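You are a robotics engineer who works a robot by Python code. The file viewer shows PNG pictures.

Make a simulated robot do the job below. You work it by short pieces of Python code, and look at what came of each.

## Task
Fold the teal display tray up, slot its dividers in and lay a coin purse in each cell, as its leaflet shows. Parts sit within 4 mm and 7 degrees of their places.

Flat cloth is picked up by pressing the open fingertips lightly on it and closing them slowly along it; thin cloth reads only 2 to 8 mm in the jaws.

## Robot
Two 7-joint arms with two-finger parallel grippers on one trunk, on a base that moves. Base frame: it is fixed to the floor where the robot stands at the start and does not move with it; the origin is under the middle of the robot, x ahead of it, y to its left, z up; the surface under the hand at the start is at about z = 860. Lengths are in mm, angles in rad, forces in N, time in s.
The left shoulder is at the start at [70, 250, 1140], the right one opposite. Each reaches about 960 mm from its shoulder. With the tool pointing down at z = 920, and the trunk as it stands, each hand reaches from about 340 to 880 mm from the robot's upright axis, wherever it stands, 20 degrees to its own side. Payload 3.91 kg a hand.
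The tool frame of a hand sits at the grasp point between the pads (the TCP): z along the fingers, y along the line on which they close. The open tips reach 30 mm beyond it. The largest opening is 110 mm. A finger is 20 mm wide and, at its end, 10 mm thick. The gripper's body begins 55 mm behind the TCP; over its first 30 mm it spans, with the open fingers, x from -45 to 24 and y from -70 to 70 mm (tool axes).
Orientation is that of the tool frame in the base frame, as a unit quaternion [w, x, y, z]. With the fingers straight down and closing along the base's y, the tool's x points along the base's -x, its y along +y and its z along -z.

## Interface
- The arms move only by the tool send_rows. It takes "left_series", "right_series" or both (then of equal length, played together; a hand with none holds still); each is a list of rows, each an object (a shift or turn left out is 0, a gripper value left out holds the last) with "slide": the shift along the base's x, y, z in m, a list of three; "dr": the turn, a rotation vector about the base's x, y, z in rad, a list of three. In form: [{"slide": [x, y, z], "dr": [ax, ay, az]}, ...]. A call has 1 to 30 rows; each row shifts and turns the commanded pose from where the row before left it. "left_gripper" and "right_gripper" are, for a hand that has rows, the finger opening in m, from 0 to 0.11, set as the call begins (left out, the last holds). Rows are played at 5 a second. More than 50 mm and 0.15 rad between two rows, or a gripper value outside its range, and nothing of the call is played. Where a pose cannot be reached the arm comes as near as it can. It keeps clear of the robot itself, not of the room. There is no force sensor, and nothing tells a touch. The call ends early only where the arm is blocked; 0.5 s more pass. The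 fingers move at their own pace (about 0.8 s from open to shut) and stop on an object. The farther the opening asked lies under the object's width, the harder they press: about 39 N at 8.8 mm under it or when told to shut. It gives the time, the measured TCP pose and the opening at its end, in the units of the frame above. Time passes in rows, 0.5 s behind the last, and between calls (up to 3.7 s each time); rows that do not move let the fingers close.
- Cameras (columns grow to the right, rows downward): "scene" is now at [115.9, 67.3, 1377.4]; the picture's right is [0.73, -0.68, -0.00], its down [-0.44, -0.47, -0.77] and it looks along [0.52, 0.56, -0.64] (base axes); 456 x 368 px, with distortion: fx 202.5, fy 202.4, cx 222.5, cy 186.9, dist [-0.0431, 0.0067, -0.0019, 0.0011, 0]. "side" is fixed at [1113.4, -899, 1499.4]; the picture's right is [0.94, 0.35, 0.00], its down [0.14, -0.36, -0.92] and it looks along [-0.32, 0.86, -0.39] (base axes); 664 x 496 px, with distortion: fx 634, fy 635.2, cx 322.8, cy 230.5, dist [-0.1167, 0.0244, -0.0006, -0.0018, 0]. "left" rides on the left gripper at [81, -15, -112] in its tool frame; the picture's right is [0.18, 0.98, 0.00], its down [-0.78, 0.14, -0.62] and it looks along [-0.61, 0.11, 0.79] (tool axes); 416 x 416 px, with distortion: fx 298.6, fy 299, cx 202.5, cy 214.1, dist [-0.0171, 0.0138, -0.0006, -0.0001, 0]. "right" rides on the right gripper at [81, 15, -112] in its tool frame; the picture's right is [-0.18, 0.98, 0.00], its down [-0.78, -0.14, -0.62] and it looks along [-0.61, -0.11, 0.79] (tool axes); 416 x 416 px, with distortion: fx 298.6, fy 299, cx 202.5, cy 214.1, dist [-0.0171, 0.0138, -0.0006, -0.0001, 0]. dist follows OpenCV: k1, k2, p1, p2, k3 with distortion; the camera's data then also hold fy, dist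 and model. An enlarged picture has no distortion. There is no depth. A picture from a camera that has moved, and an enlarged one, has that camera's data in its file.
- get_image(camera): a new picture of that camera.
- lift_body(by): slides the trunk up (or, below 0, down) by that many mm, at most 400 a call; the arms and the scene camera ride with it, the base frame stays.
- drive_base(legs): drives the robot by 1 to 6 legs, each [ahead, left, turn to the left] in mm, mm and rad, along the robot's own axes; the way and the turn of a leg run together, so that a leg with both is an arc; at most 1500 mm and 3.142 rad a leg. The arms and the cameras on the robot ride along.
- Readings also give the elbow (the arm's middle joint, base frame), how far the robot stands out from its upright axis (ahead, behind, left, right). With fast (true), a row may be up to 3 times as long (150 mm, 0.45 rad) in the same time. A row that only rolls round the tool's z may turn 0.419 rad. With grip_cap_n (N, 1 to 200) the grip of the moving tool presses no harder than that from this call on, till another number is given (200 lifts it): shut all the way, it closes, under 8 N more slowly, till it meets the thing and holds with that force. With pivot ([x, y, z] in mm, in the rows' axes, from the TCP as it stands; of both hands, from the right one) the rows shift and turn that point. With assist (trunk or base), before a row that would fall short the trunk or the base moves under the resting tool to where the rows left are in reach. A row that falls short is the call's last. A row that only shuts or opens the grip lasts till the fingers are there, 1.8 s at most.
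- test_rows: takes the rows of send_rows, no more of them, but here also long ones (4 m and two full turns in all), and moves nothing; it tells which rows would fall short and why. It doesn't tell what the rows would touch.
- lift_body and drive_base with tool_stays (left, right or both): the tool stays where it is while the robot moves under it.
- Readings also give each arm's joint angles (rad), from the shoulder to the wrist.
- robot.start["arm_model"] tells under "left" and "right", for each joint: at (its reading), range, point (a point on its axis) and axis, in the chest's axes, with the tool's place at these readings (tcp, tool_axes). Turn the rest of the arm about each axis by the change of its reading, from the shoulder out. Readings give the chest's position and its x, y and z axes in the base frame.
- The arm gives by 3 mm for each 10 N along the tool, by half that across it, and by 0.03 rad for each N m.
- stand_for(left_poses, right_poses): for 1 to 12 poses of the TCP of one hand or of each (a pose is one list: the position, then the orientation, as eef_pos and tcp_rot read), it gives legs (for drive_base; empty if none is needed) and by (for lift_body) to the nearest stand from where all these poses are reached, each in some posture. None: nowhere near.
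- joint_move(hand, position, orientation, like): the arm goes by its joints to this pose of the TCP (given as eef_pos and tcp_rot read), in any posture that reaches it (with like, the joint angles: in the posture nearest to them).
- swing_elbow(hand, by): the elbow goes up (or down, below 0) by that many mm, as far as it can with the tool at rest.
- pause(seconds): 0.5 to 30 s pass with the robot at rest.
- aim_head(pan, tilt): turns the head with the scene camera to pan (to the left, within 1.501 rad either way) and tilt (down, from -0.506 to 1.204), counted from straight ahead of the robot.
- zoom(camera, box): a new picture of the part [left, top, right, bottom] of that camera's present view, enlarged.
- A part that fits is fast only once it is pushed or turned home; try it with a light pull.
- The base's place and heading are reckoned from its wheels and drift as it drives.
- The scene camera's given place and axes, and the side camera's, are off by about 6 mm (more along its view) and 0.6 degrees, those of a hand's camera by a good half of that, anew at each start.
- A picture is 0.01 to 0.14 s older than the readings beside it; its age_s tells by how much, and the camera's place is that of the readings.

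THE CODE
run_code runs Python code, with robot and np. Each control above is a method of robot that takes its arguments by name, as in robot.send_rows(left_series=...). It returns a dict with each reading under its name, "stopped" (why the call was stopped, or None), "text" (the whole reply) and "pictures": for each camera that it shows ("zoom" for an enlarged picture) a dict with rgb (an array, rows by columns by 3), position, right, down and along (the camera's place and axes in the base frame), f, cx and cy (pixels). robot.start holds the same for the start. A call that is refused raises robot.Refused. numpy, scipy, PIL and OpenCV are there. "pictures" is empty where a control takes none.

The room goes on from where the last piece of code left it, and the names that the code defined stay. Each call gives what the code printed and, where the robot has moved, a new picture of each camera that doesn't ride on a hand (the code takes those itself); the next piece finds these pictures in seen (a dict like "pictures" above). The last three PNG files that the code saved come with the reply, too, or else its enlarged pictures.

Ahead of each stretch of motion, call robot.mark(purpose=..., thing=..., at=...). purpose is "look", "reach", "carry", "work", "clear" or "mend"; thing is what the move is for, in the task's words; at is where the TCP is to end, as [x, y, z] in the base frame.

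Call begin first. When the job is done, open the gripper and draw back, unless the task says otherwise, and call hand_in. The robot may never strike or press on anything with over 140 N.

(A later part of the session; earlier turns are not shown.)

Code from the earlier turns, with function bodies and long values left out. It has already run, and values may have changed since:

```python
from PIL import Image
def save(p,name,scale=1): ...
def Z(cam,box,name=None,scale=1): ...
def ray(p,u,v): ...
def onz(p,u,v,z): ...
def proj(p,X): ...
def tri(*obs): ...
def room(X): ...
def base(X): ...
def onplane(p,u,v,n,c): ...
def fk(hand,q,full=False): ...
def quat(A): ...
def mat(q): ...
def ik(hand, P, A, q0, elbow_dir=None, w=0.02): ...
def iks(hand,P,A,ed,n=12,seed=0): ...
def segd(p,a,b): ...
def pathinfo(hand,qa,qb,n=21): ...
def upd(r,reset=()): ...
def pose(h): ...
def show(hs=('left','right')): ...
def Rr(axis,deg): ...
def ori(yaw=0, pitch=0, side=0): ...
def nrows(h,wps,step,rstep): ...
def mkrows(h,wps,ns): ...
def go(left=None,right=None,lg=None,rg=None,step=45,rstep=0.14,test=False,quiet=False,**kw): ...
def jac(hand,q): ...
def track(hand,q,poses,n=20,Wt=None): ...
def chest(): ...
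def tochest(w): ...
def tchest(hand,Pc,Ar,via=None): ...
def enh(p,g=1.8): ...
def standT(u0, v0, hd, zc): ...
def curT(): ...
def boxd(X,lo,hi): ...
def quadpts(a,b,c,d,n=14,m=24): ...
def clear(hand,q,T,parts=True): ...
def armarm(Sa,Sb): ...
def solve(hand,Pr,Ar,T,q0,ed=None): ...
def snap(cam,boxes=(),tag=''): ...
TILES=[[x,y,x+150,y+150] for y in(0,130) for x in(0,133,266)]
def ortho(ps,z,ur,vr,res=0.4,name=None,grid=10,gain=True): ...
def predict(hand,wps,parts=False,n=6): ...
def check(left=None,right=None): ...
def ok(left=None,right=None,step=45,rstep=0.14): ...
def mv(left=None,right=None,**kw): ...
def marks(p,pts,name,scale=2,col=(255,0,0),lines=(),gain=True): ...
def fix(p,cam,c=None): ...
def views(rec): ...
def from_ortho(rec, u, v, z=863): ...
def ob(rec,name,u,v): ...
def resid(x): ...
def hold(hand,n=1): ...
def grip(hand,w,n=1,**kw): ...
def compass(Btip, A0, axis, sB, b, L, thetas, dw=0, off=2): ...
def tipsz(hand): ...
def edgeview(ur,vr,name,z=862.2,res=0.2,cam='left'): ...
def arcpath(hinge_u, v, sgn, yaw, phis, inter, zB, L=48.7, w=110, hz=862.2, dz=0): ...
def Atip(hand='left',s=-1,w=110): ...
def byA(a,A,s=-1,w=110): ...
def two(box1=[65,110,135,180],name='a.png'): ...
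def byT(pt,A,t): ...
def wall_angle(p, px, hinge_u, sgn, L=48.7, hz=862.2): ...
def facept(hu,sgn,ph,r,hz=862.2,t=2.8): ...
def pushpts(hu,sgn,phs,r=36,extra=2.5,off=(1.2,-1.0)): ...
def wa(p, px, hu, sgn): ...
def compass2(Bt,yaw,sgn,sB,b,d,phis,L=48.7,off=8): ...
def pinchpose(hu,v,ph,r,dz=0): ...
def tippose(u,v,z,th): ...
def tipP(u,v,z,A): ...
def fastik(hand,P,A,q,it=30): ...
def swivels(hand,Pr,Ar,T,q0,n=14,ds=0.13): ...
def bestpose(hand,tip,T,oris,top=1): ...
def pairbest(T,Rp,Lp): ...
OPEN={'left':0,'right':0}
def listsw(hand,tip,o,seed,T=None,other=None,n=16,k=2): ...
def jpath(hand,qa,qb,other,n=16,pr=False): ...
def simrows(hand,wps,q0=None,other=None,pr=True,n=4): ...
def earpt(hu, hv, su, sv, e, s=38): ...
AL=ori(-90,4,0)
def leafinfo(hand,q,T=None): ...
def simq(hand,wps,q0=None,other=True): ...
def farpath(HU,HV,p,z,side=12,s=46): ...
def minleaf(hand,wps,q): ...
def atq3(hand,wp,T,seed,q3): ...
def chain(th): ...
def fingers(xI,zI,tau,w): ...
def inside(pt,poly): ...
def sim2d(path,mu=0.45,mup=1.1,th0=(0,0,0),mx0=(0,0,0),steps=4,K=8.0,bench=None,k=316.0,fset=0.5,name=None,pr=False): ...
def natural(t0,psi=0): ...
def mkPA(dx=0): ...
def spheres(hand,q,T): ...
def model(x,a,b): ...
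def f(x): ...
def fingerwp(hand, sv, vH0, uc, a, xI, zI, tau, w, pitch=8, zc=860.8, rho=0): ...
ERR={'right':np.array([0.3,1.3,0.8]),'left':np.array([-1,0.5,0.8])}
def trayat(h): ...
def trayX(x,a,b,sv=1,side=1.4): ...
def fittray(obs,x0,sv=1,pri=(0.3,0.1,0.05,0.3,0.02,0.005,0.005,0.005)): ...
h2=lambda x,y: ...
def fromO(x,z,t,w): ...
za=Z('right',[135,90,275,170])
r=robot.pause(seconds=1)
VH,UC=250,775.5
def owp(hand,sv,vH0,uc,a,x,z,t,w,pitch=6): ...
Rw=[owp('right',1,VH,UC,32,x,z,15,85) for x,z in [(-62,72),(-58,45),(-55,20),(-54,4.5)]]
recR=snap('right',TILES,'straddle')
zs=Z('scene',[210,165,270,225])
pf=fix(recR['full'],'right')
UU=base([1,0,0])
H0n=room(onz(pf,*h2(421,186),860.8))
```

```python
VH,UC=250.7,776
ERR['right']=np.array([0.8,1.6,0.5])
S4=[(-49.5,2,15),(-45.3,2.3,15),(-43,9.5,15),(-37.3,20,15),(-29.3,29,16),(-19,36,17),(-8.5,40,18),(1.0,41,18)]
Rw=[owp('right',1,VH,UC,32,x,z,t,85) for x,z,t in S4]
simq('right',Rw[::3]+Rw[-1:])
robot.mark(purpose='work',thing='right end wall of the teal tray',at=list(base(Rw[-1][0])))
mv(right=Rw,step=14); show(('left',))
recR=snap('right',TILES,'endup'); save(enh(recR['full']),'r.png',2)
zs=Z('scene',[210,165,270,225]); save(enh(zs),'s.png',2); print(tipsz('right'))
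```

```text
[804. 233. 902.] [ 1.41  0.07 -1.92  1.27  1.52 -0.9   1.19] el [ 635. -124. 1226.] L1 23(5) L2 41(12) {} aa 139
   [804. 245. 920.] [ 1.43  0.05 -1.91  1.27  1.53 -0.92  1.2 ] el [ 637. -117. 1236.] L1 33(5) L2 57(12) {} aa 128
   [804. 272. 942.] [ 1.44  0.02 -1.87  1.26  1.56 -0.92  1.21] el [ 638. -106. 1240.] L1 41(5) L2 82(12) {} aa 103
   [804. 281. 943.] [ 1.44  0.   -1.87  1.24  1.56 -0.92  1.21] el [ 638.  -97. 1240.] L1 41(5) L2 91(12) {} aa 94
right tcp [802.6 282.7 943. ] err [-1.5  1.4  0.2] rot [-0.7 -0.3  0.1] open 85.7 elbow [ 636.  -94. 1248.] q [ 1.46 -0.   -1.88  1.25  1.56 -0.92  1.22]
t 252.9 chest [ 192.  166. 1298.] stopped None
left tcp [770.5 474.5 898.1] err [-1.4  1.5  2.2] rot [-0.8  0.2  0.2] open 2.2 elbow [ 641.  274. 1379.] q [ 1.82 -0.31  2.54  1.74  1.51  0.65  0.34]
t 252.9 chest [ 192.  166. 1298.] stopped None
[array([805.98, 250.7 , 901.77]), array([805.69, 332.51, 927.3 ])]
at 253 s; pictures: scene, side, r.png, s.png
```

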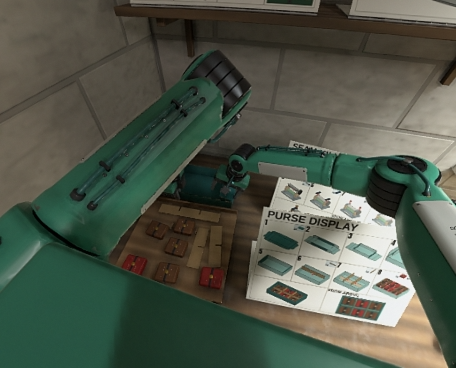

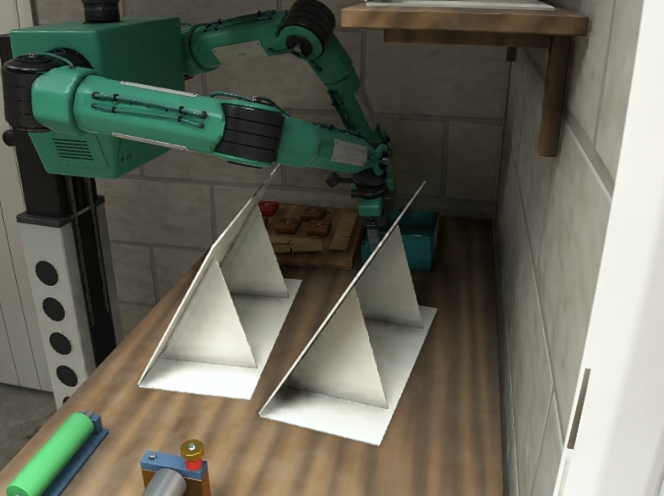

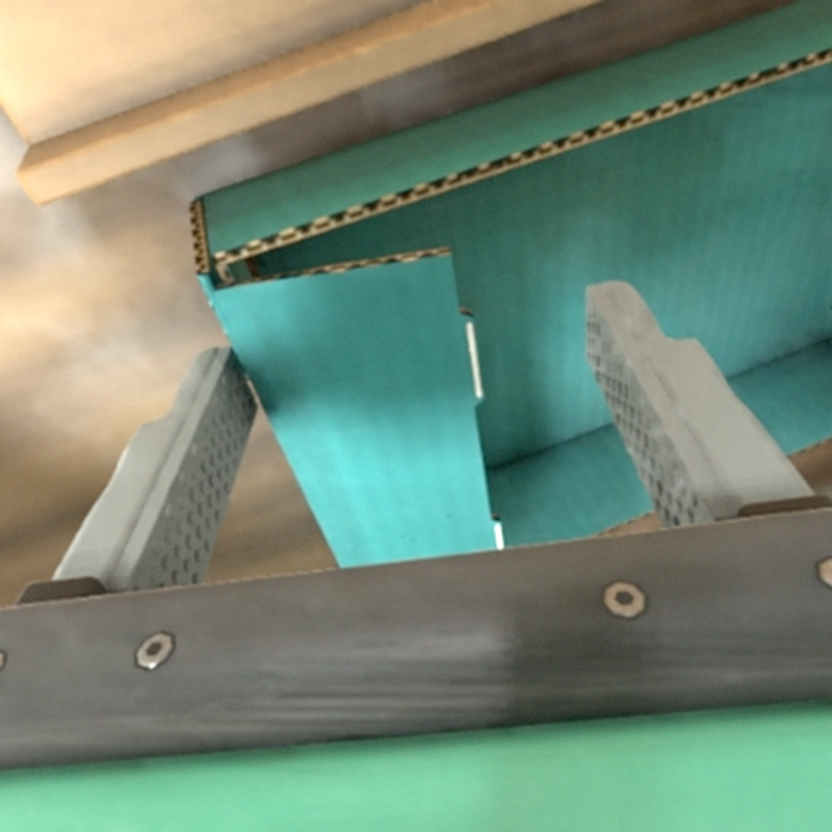

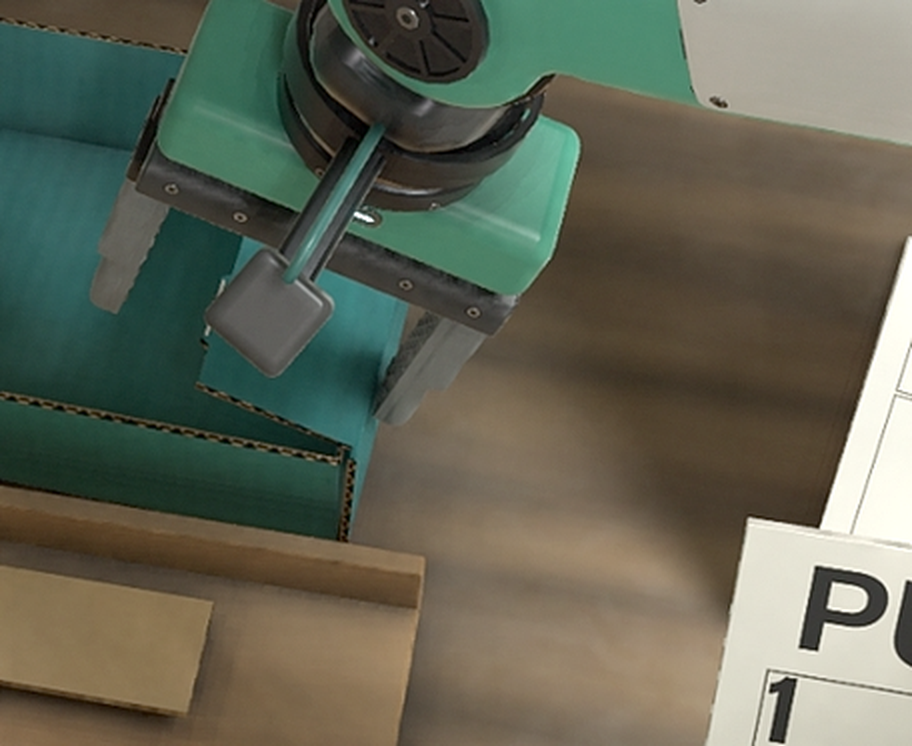

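```python
pf=fix(recR['full'],'right'); psn=fix(zs,'scene')
print('H0',room(onz(pf,*h2(197,200),860.8)),'wall top',room(onz(pf,*h2(217,259),909.5)))
print('free corner',room(onplane(pf,*h2(453,255),UU,781)),room(tri((pf,*h2(453,252)),(psn,*h2(198,386)))[0]))
print('H1',room(onplane(pf,*h2(202,274),UU,774.6)),'strip start',room(onplane(pf,*h2(216,288),UU,778.3)))
za=Z('right',[85,85,175,175]); save(enh(za),'a.png',2)
```

```text
H0 [775.02 252.26 860.8 ] wall top [771.34 255.21 909.5 ]
free corner [781.   303.37 922.63] [781.   303.21 919.82]
H1 [774.6  250.68 907.03] strip start [778.3  252.28 907.9 ]
at 253 s; pictures: a.png
```

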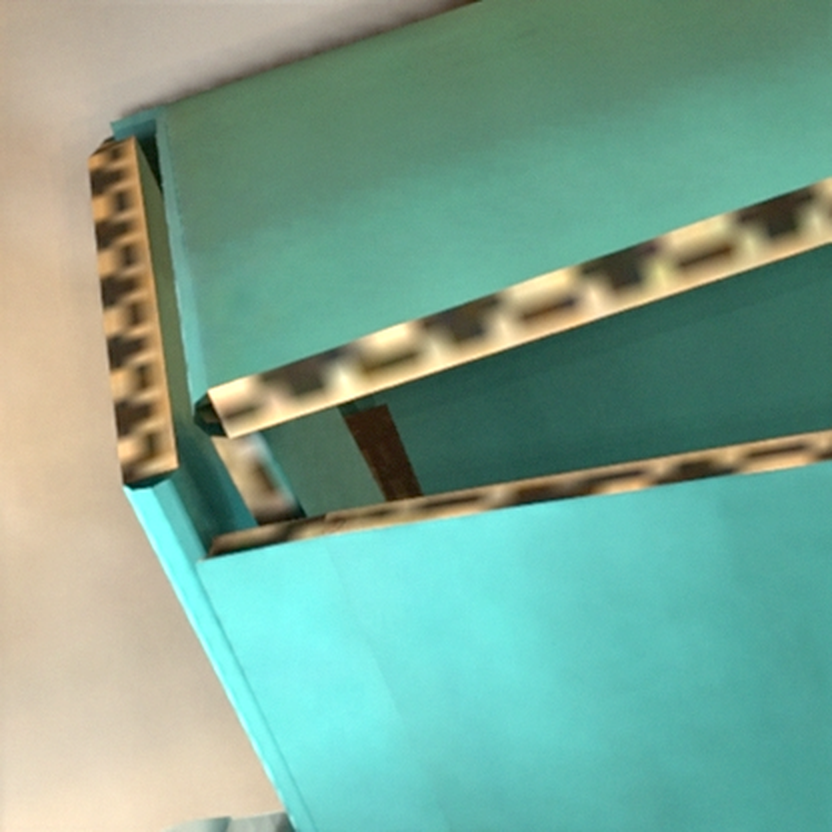

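```python
VH=252
Rw=[owp('right',1,VH,UC,32,0.5,41.5,25,85)]
mv(right=Rw,quiet=True)
OPEN['right']=44
Rw=[owp('right',1,VH,UC,32,0.5,41.5,25,w) for w in (74,60,44)]
simq('right',Rw[-1:])
robot.mark(purpose='work',thing='right inner end panel of the teal tray',at=list(base(owp('right',1,VH,UC,32,-1,19,0,9)[0])))
mv(right=Rw,rg=42,grip_cap_n=14)
recR=snap('right',TILES,'over'); save(enh(recR['full']),'r.png',2); print(tipsz('right'))
```

```text
[804. 258. 938.] [ 1.4   0.11 -1.84  1.32  1.56 -0.81  1.16] el [ 632. -139. 1226.] L1 27(5) L2 58(12) {} aa 130
right tcp [804.1 259.1 938.6] err [0.1 0.9 0.5] rot [-0.3 -0.2  0.2] open 72.9 elbow [ 631. -139. 1230.] q [ 1.42  0.11 -1.85  1.33  1.56 -0.8   1.18]
t 254.7 chest [ 192.  165. 1295.] stopped None
[array([807.51, 238.51, 896.27]), array([807.12, 304.74, 926.74])]
at 255 s; pictures: scene, side, r.png
```

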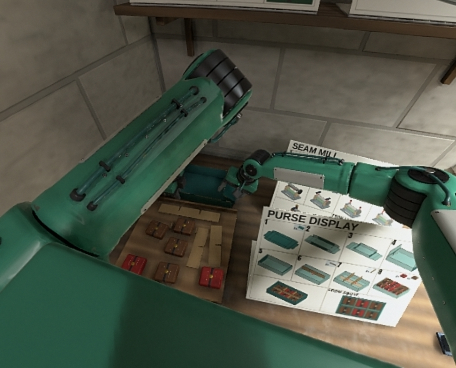

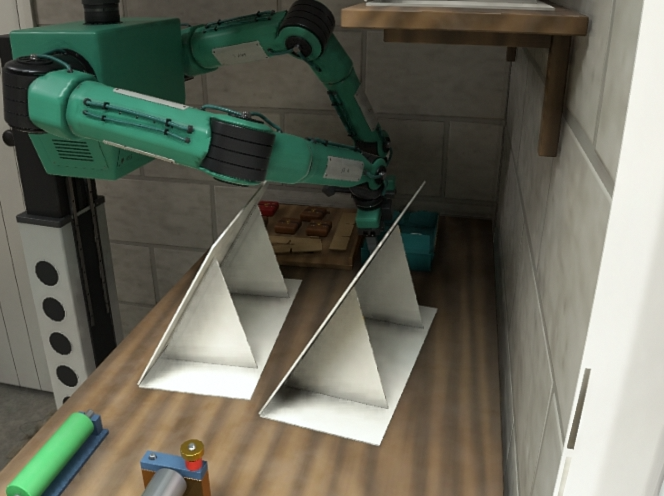

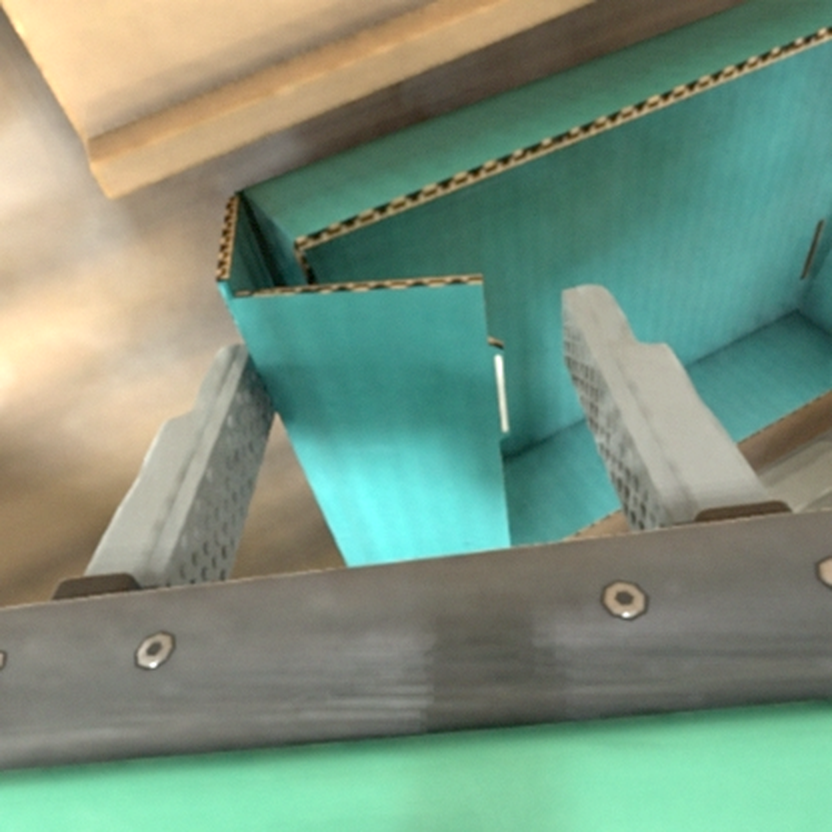

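```python
Rw=[owp('right',1,VH,UC,32,0.5,41.5,25,w) for w in (68,66,63,60,57,54,51,48,45)]
mv(right=Rw,rg=42,grip_cap_n=18)
recR=snap('right',TILES,'over'); save(enh(recR['full']),'r.png',2); print(tipsz('right'))
```

```text
right tcp [804.9 258.9 938.3] err [ 0.9  0.2 -0. ] rot [-1.  -0.   0.2] open 58.9 elbow [ 636. -139. 1228.] q [ 1.42  0.1  -1.85  1.33  1.56 -0.82  1.17]
t 258.3 chest [ 192.  166. 1295.] stopped None
[array([808.13, 244.19, 899.06]), array([807.9 , 297.99, 923.03])]
at 258 s; pictures: scene, side, r.png
```

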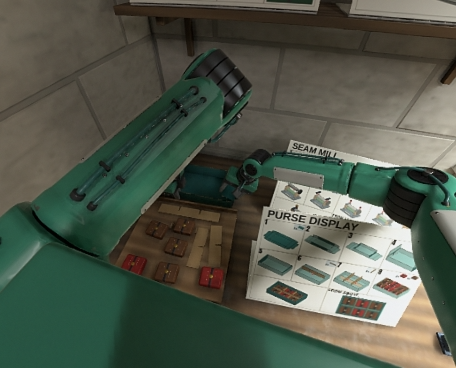

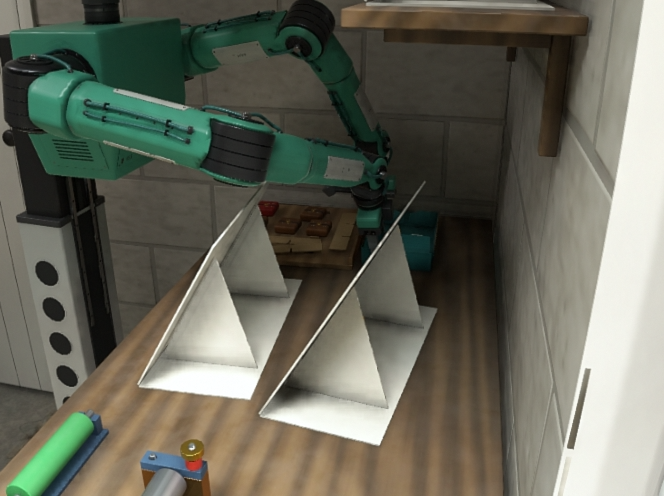

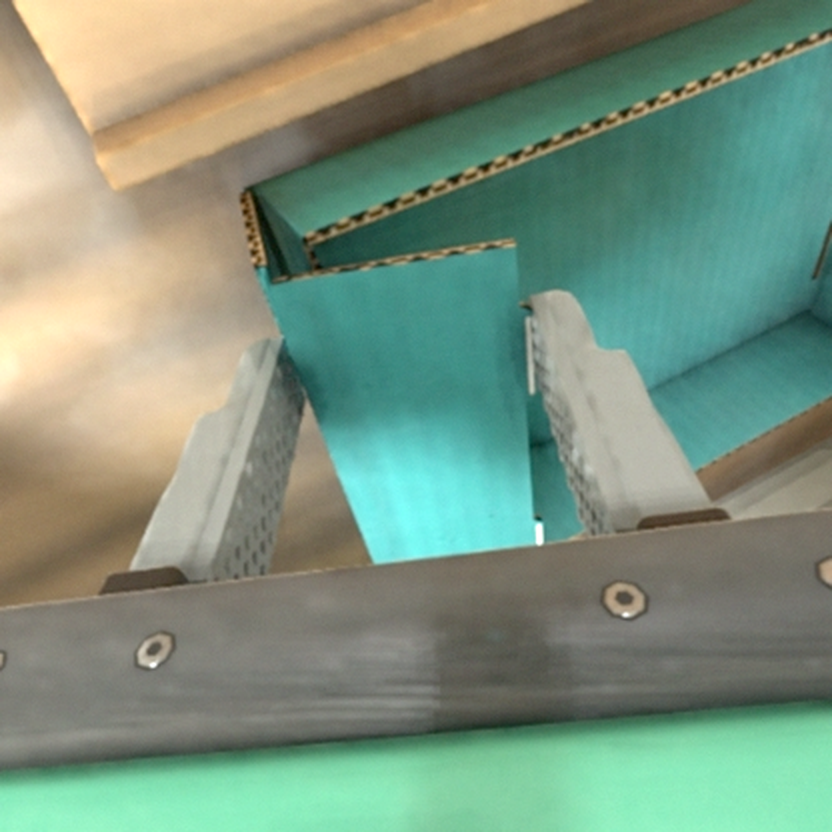

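```python
za=Z('right',[235,115,315,215]); save(enh(za),'a.png',2)
pf=fix(recR['full'],'right')
print('free corner',room(onplane(pf,*h2(516,246),UU,781)),'H1',room(onplane(pf,*h2(260,266),UU,774.6)))
zs=Z('scene',[215,170,255,210]); save(enh(zs),'s.png',2)
```

```text
free corner [781.   294.23 927.78] H1 [774.6  244.65 907.41]
at 258 s; pictures: a.png, s.png
```

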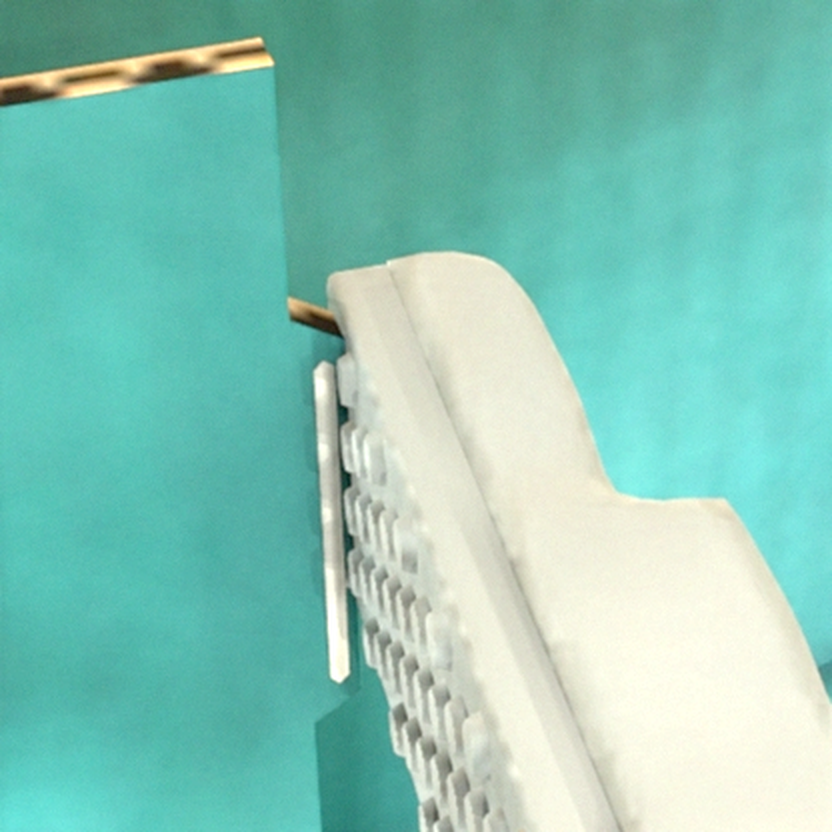

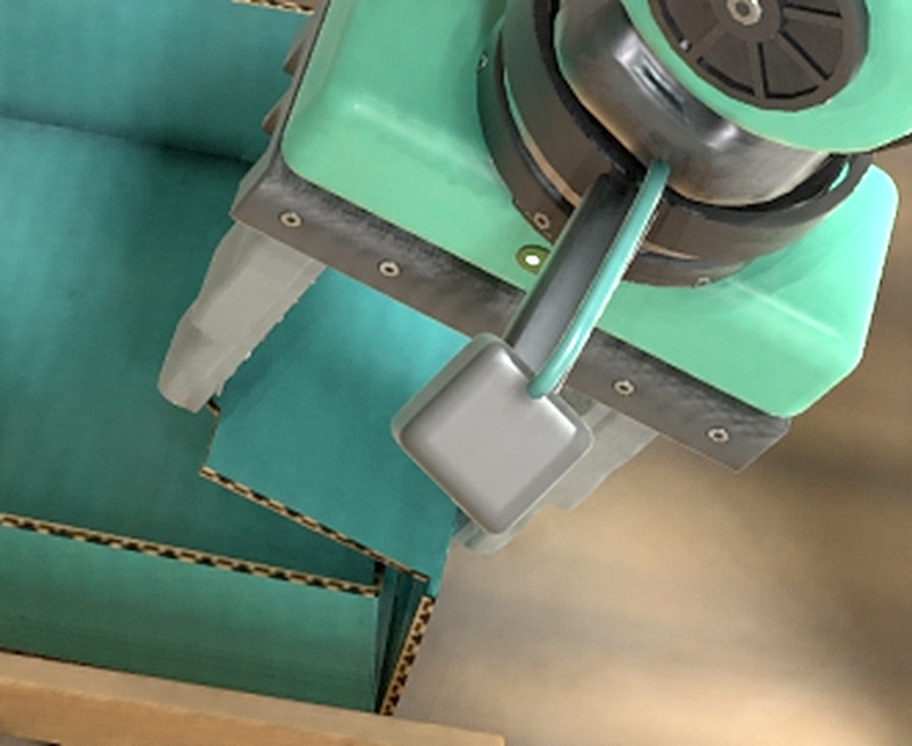

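```python
S5=[(-3,41,18,59),(0,40,10,58),(-0.5,35,5,57),(-1,28,2,56),(-1,21,0,54),(-1,15,0,51)]
Rw=[owp('right',1,VH,UC,32,x,z,t,w) for x,z,t,w in S5]
simq('right',Rw[-1:])
mv(right=Rw,rg=0,grip_cap_n=16,step=5); show(('left',))
recR=snap('right',TILES,'over'); save(enh(recR['full']),'r.png',2); print(tipsz('right'))
zs=Z('scene',[215,170,255,210]); save(enh(zs),'s.png',2)
```

```text
[804. 275. 905.] [ 1.45 -0.17 -1.99  1.06  1.55 -1.13  1.22] el [ 633.  -31. 1239.] L1 34(5) L2 102(11) {} aa 69
right tcp [804.1 276.7 908.5] err [0.1 1.8 3.4] rot [-0.3  0.3  0.4] open 51.7 elbow [ 634.  -28. 1247.] q [ 1.46 -0.17 -2.    1.07  1.56 -1.13  1.22]
t 261.1 chest [ 191.  165. 1299.] stopped None
left tcp [768.8 473.9 897.1] err [-3.1  0.9  1.2] rot [-0.7  0.7  0.4] open 2.2 elbow [ 642.  269. 1376.] q [ 1.82 -0.32  2.54  1.73  1.49  0.66  0.36]
t 261.1 chest [ 191.  165. 1299.] stopped None
[array([807.32, 250.73, 878.79]), array([806.96, 302.43, 878.51])]
at 261 s; pictures: scene, side, r.png, s.png
```

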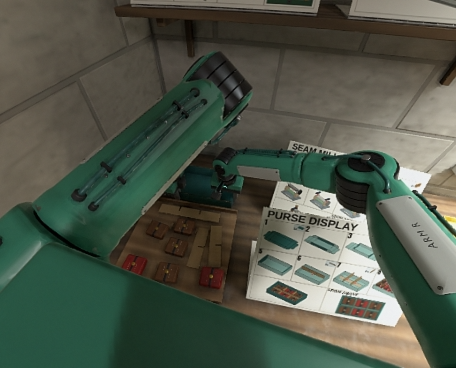

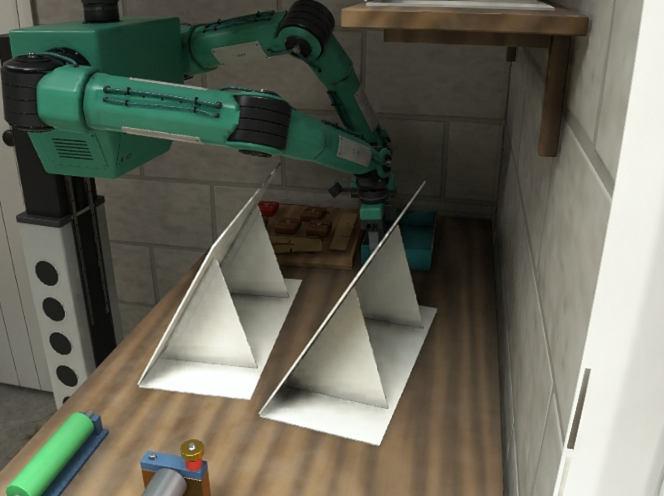

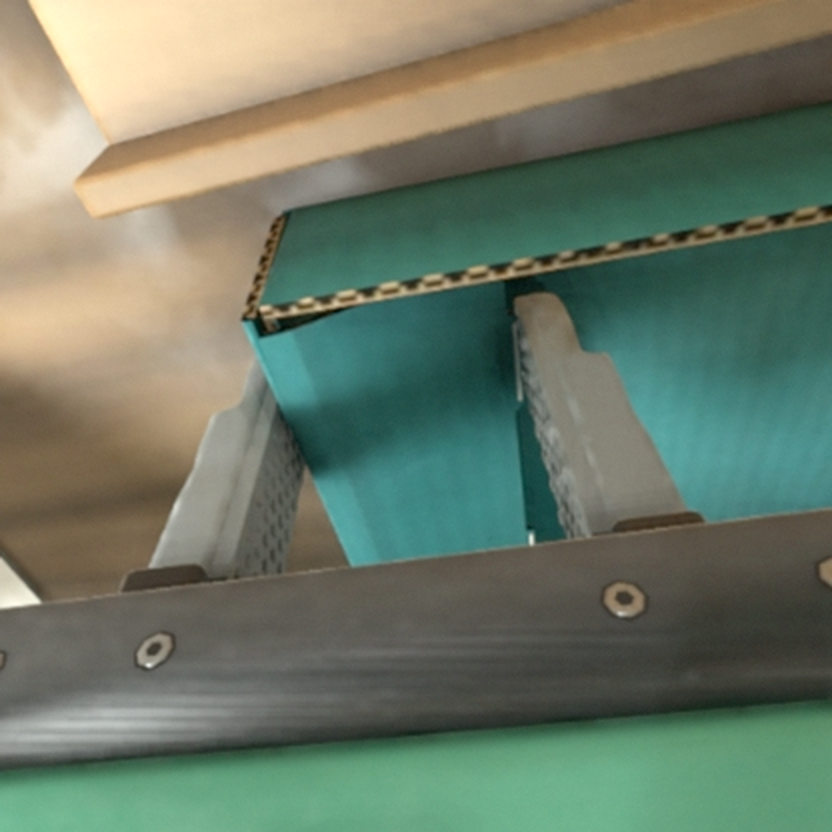

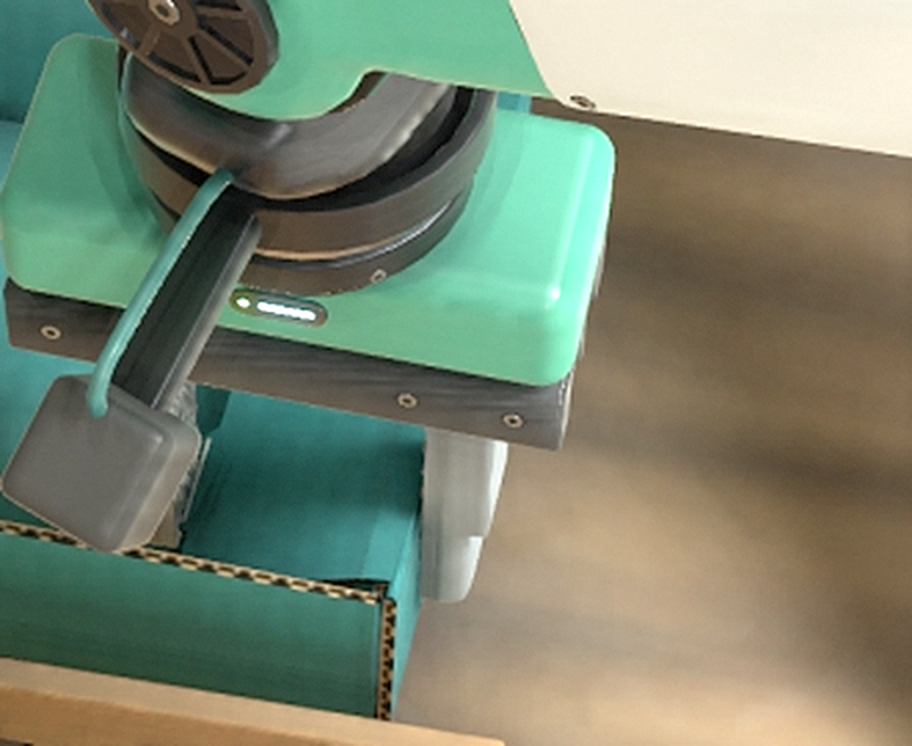

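```python
S6=[(-1,10,0,48),(-1,5.5,0,44),(-1,5,0,40),(-1,6,0,35),(-1,7,0,30),(-1,8,0,25),(-1,8,0,20),(-1,8,0,15),(-1,8,0,10)]
Rw=[owp('right',1,VH,UC,32,x,z,t,w) for x,z,t,w in S6]
mv(right=Rw,left=[tipP(773,473.5,868,AL)],lg=24,rg=0,grip_cap_n=26,step=6)
recR=snap('right',TILES,'squeeze'); save(enh(recR['full']),'r.png',2); print(tipsz('right'))
zs=Z('scene',[215,170,255,210]); save(enh(zs),'s.png',2)
```

```text
left tcp [769.2 473.8 897.9] err [-1.7  0.3 -0. ] rot [-0.1  0.4 -0.1] open 24.2 elbow [ 640.  268. 1381.] q [ 1.82 -0.33  2.54  1.74  1.5   0.65  0.34]
right tcp [804.5 257.  899.2] err [0.5 2.6 1.1] rot [ 0.9 -0.2 -0.1] open 25.2 elbow [ 634.  -54. 1245.] q [ 1.45 -0.11 -2.    1.13  1.53 -1.09  1.24]
t 263.9 chest [ 192.  166. 1299.] stopped None
[array([807.73, 244.85, 869.17]), array([807.77, 270.05, 869.58])]
at 264 s; pictures: scene, side, r.png, s.png
```

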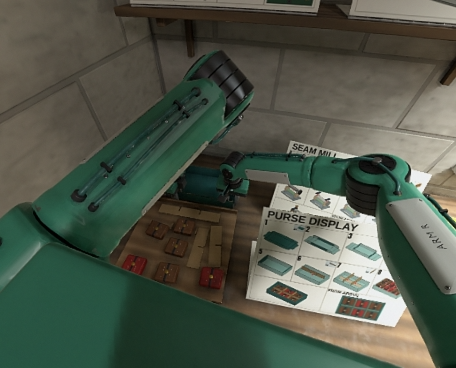

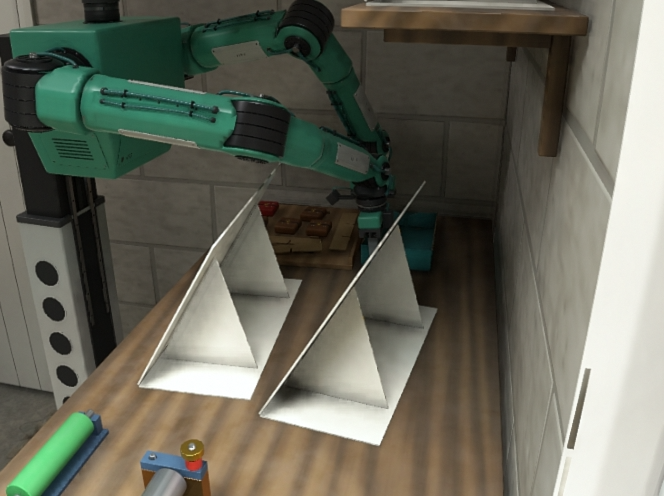

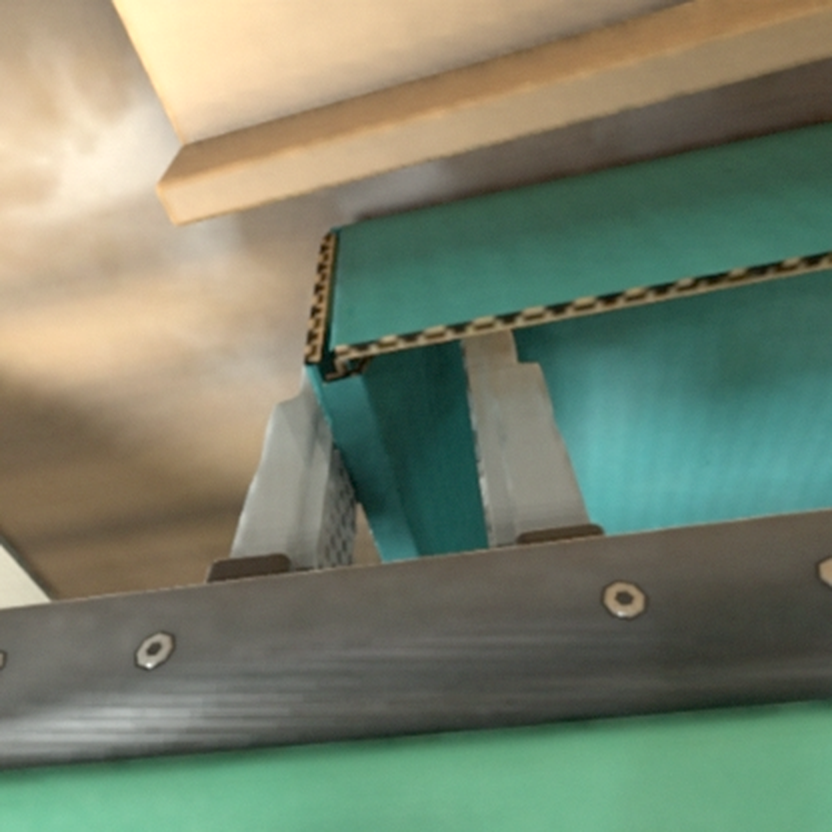

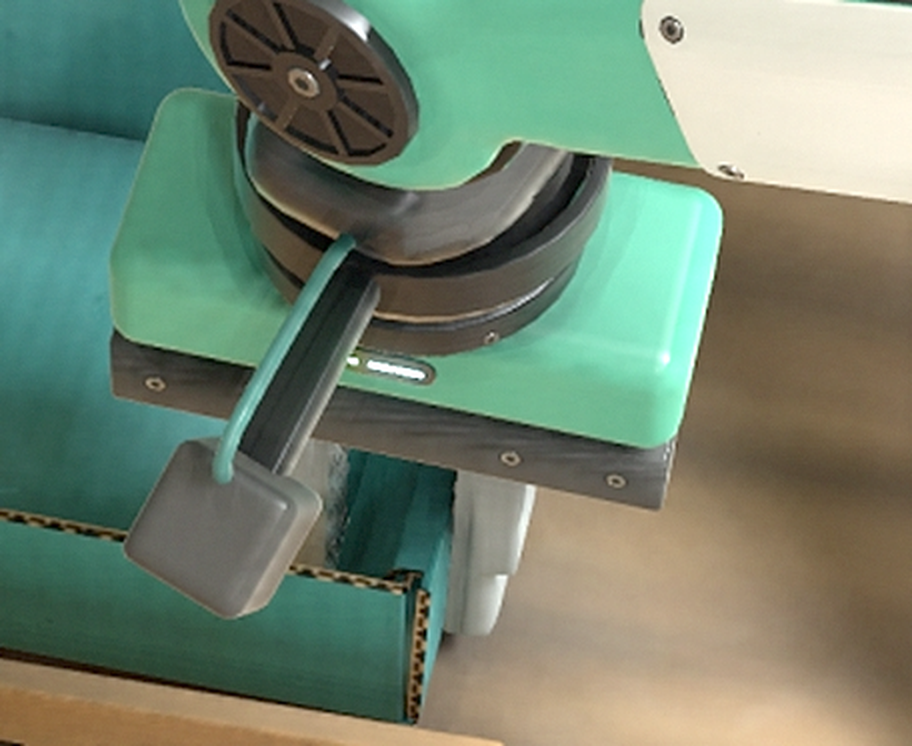

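```python
grip('right',0,grip_cap_n=200)
recR=snap('right',TILES,'squeeze'); save(enh(recR['full']),'r.png',2); print(tipsz('right'))
zs=Z('scene',[215,170,255,210]); save(enh(zs),'s.png',2)
za=Z('right',[140,100,260,220]); save(enh(za),'a.png',2)
```

```text
right tcp [804.2 256.5 899.1] err [0.1 2.1 1. ] rot [-0.4 -0.1  0.1] open 8.5 elbow [ 633.  -50. 1242.] q [ 1.45 -0.12 -2.    1.12  1.53 -1.11  1.23]
t 265.8 chest [ 192.  166. 1299.] stopped None
[array([807.34, 252.04, 869.3 ]), array([807.33, 260.54, 869.24])]
at 266 s; pictures: scene, side, r.png, s.png, a.png
```

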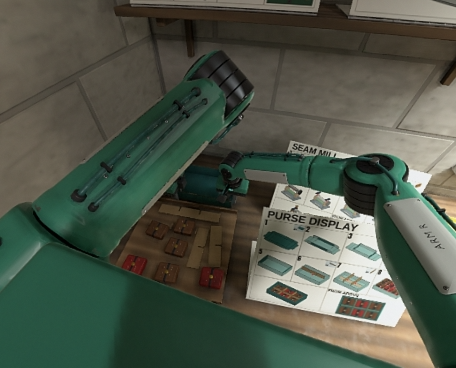

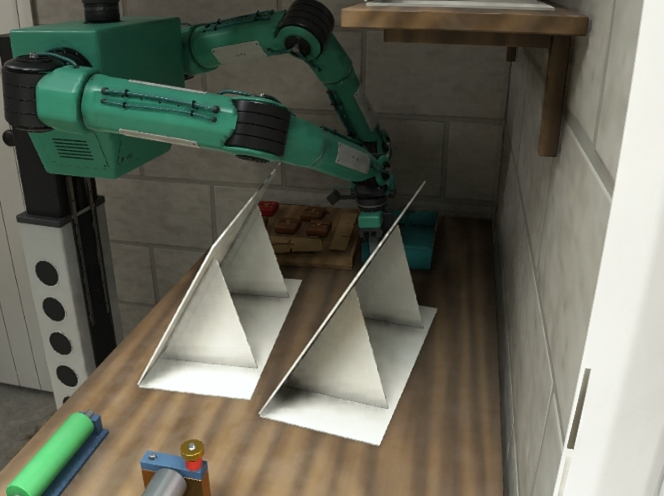

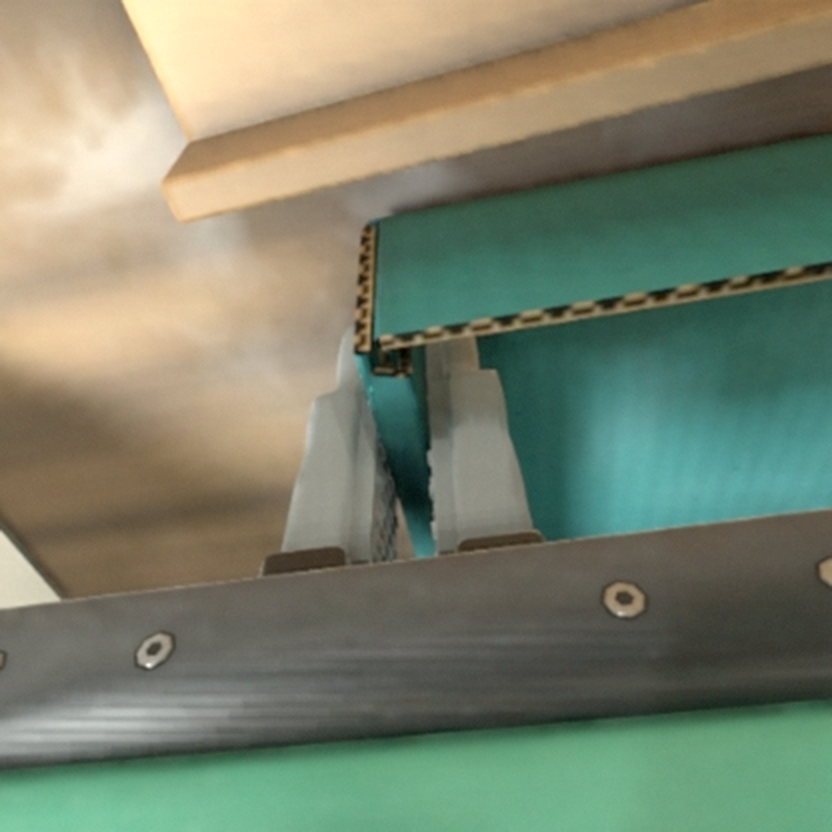

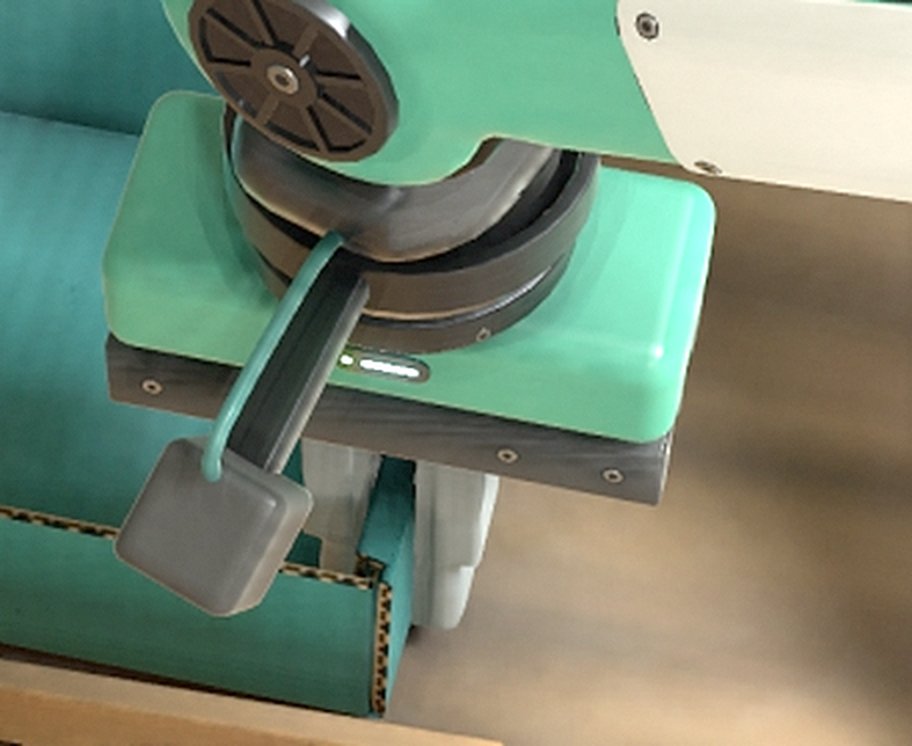

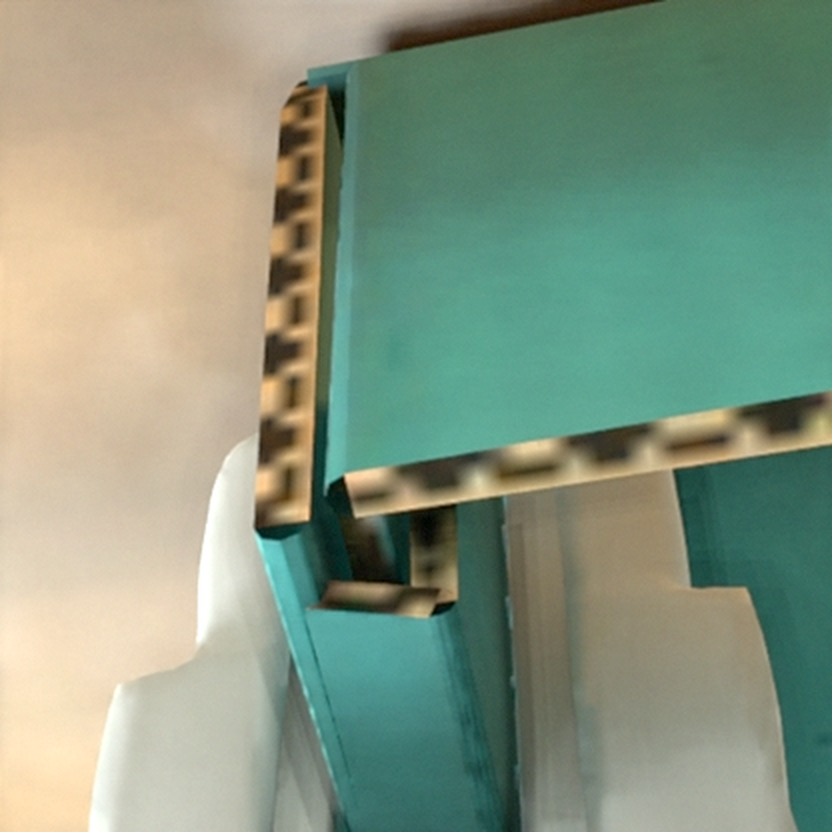

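```python
def strip(tag='a.png',box=[170,160,220,210],cam='right'):
    za=Z(cam,box); save(enh(za),tag,2); return za
za0=strip('z0.png')
robot.mark(purpose='work',thing='tabs of the right end into their slots',at=list(base(owp('right',1,VH,UC,32,-1,5,0,10)[0])))
Rw=[owp('right',1,VH,UC,32,-1,-6,0,10)]
mv(right=Rw,rg=0,grip_cap_n=20,step=4); print(tipsz('right'))
za1=strip('z1.png')
Image.fromarray(np.hstack([np.array(Image.open('z0.png')),np.array(Image.open('z1.png'))])).save('a.png')
```

```text
right tcp [806.  256.6 895.4] err [ 1.9  2.2 11.3] rot [ 0.3  0.1 -0. ] open 9.1 elbow [ 632.  -45. 1238.] q [ 1.43 -0.12 -2.    1.1   1.52 -1.1   1.22]
t 266.8 chest [ 190.  165. 1300.] stopped None
[array([809.06, 252.14, 865.54]), array([809.07, 261.24, 865.58])]
at 267 s; pictures: scene, side, z0.png, z1.png, a.png
```

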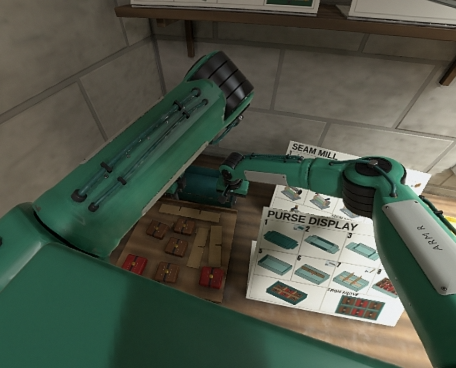

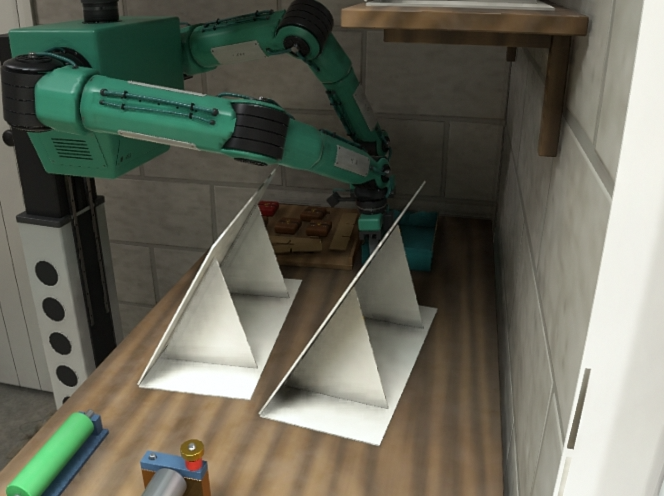

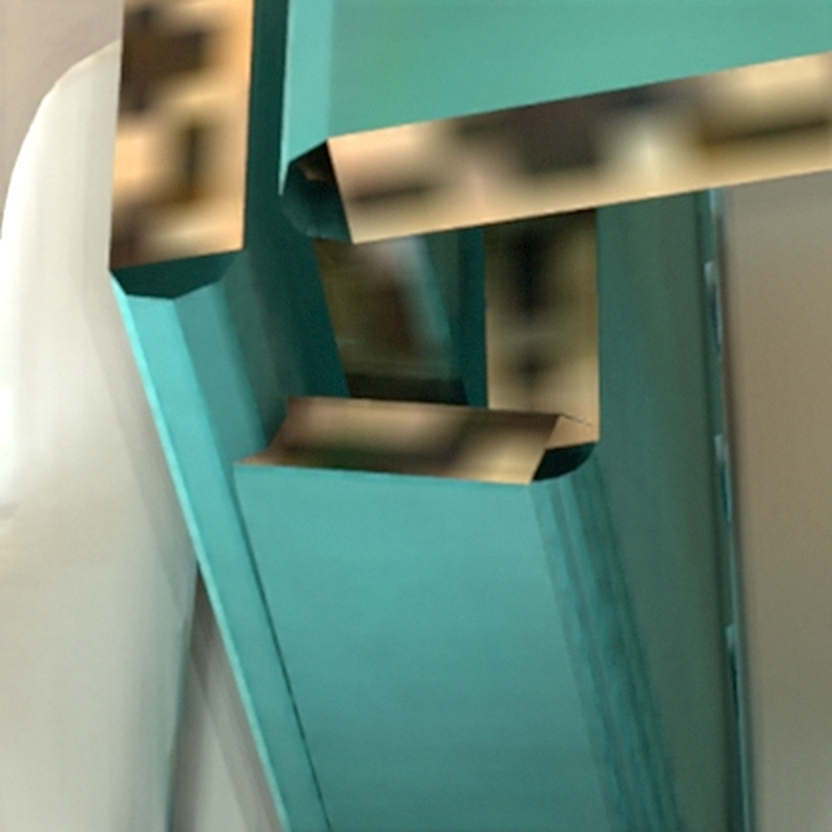

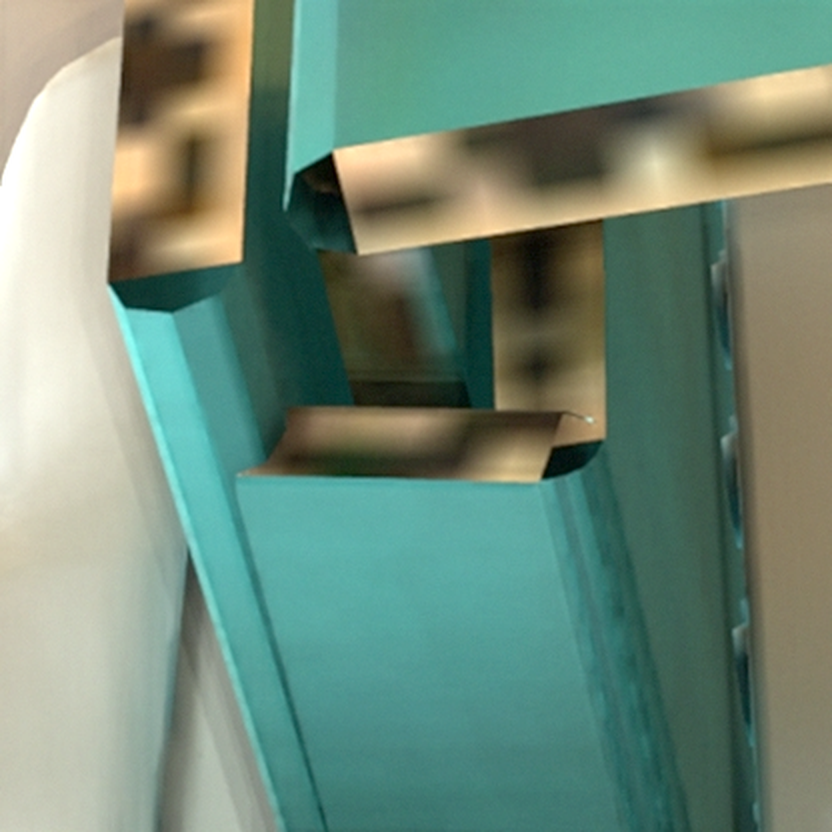

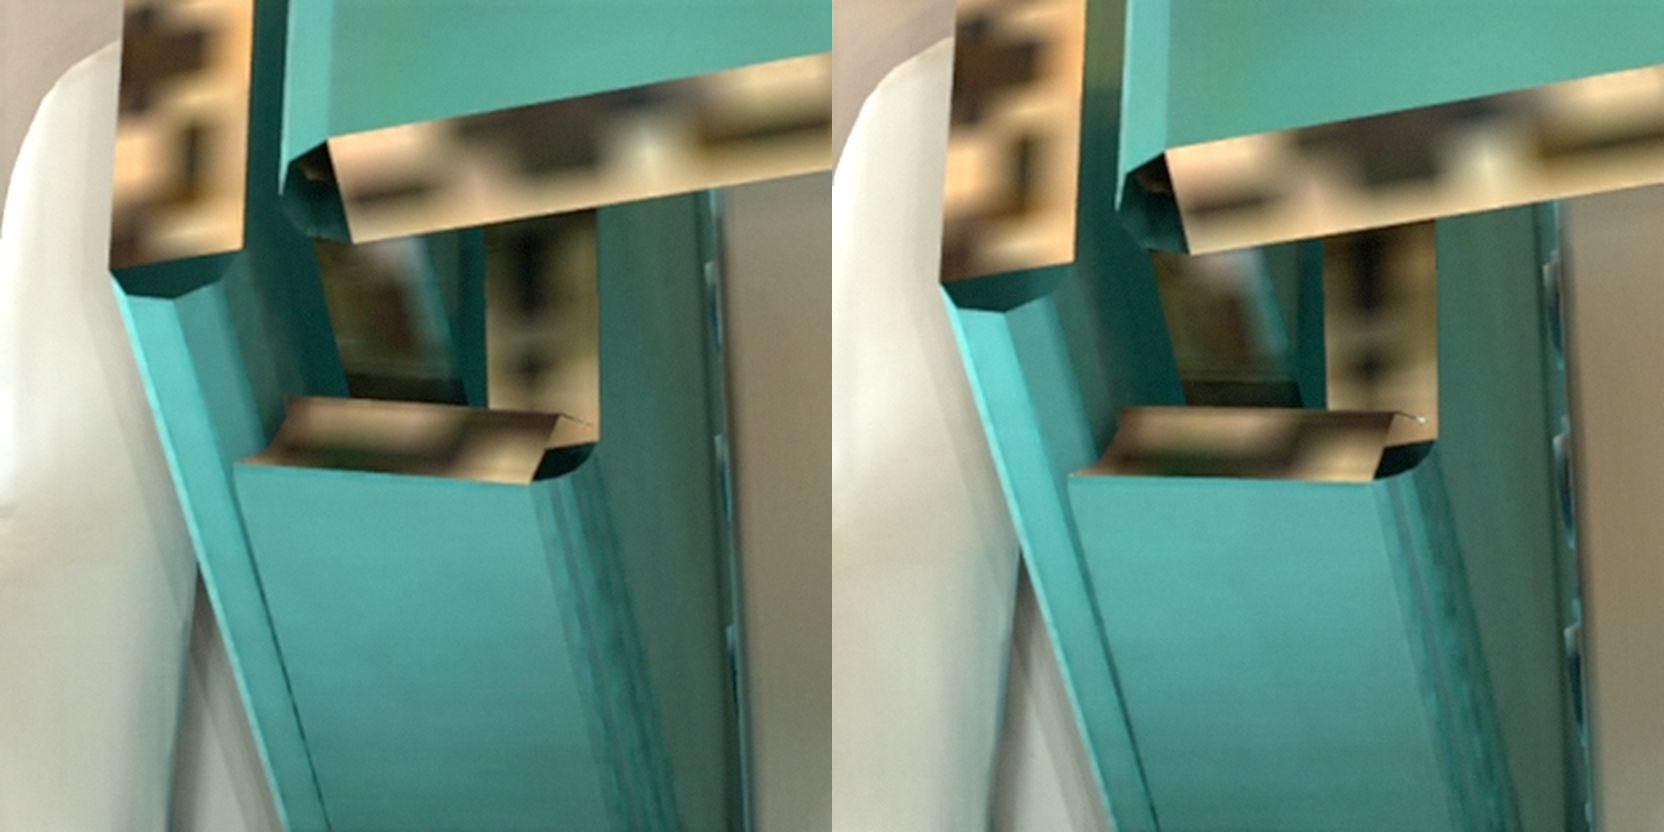

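```python
def slope(za,p1,p2,cam='right',zref=910.6):
    p=fix(za,cam); a=room(onz(p,*h2(*p1),zref)); b=room(onplane(p,*h2(*p2),UU,a[0])); d=b-a
    print(a.round(1),d.round(2),'len',np.linalg.norm(d).round(2),'slope',np.degrees(np.arctan2(d[2],abs(d[1]))).round(1))
slope(za0,(236,462),(531,484),zref=913.5); slope(za1,(239,475),(542,481))
slope(za1,(335,150),(831,66),zref=909.5)
zs=Z('scene',[222,190,242,210]); save(enh(zs),'s.png',2)
zs=Z('scene',[215,160,245,190]); save(enh(zs),'s2.png',2)
```

```text
[779.6 251.9 913.5] [0.   6.19 2.12] len 6.54 slope 18.9
[778.8 252.7 910.6] [0.   6.08 1.65] len 6.3 slope 15.1
[772.3 256.  909.5] [-0.    9.55 -0.1 ] len 9.55 slope -0.6
at 267 s; pictures: s.png, s2.png
```

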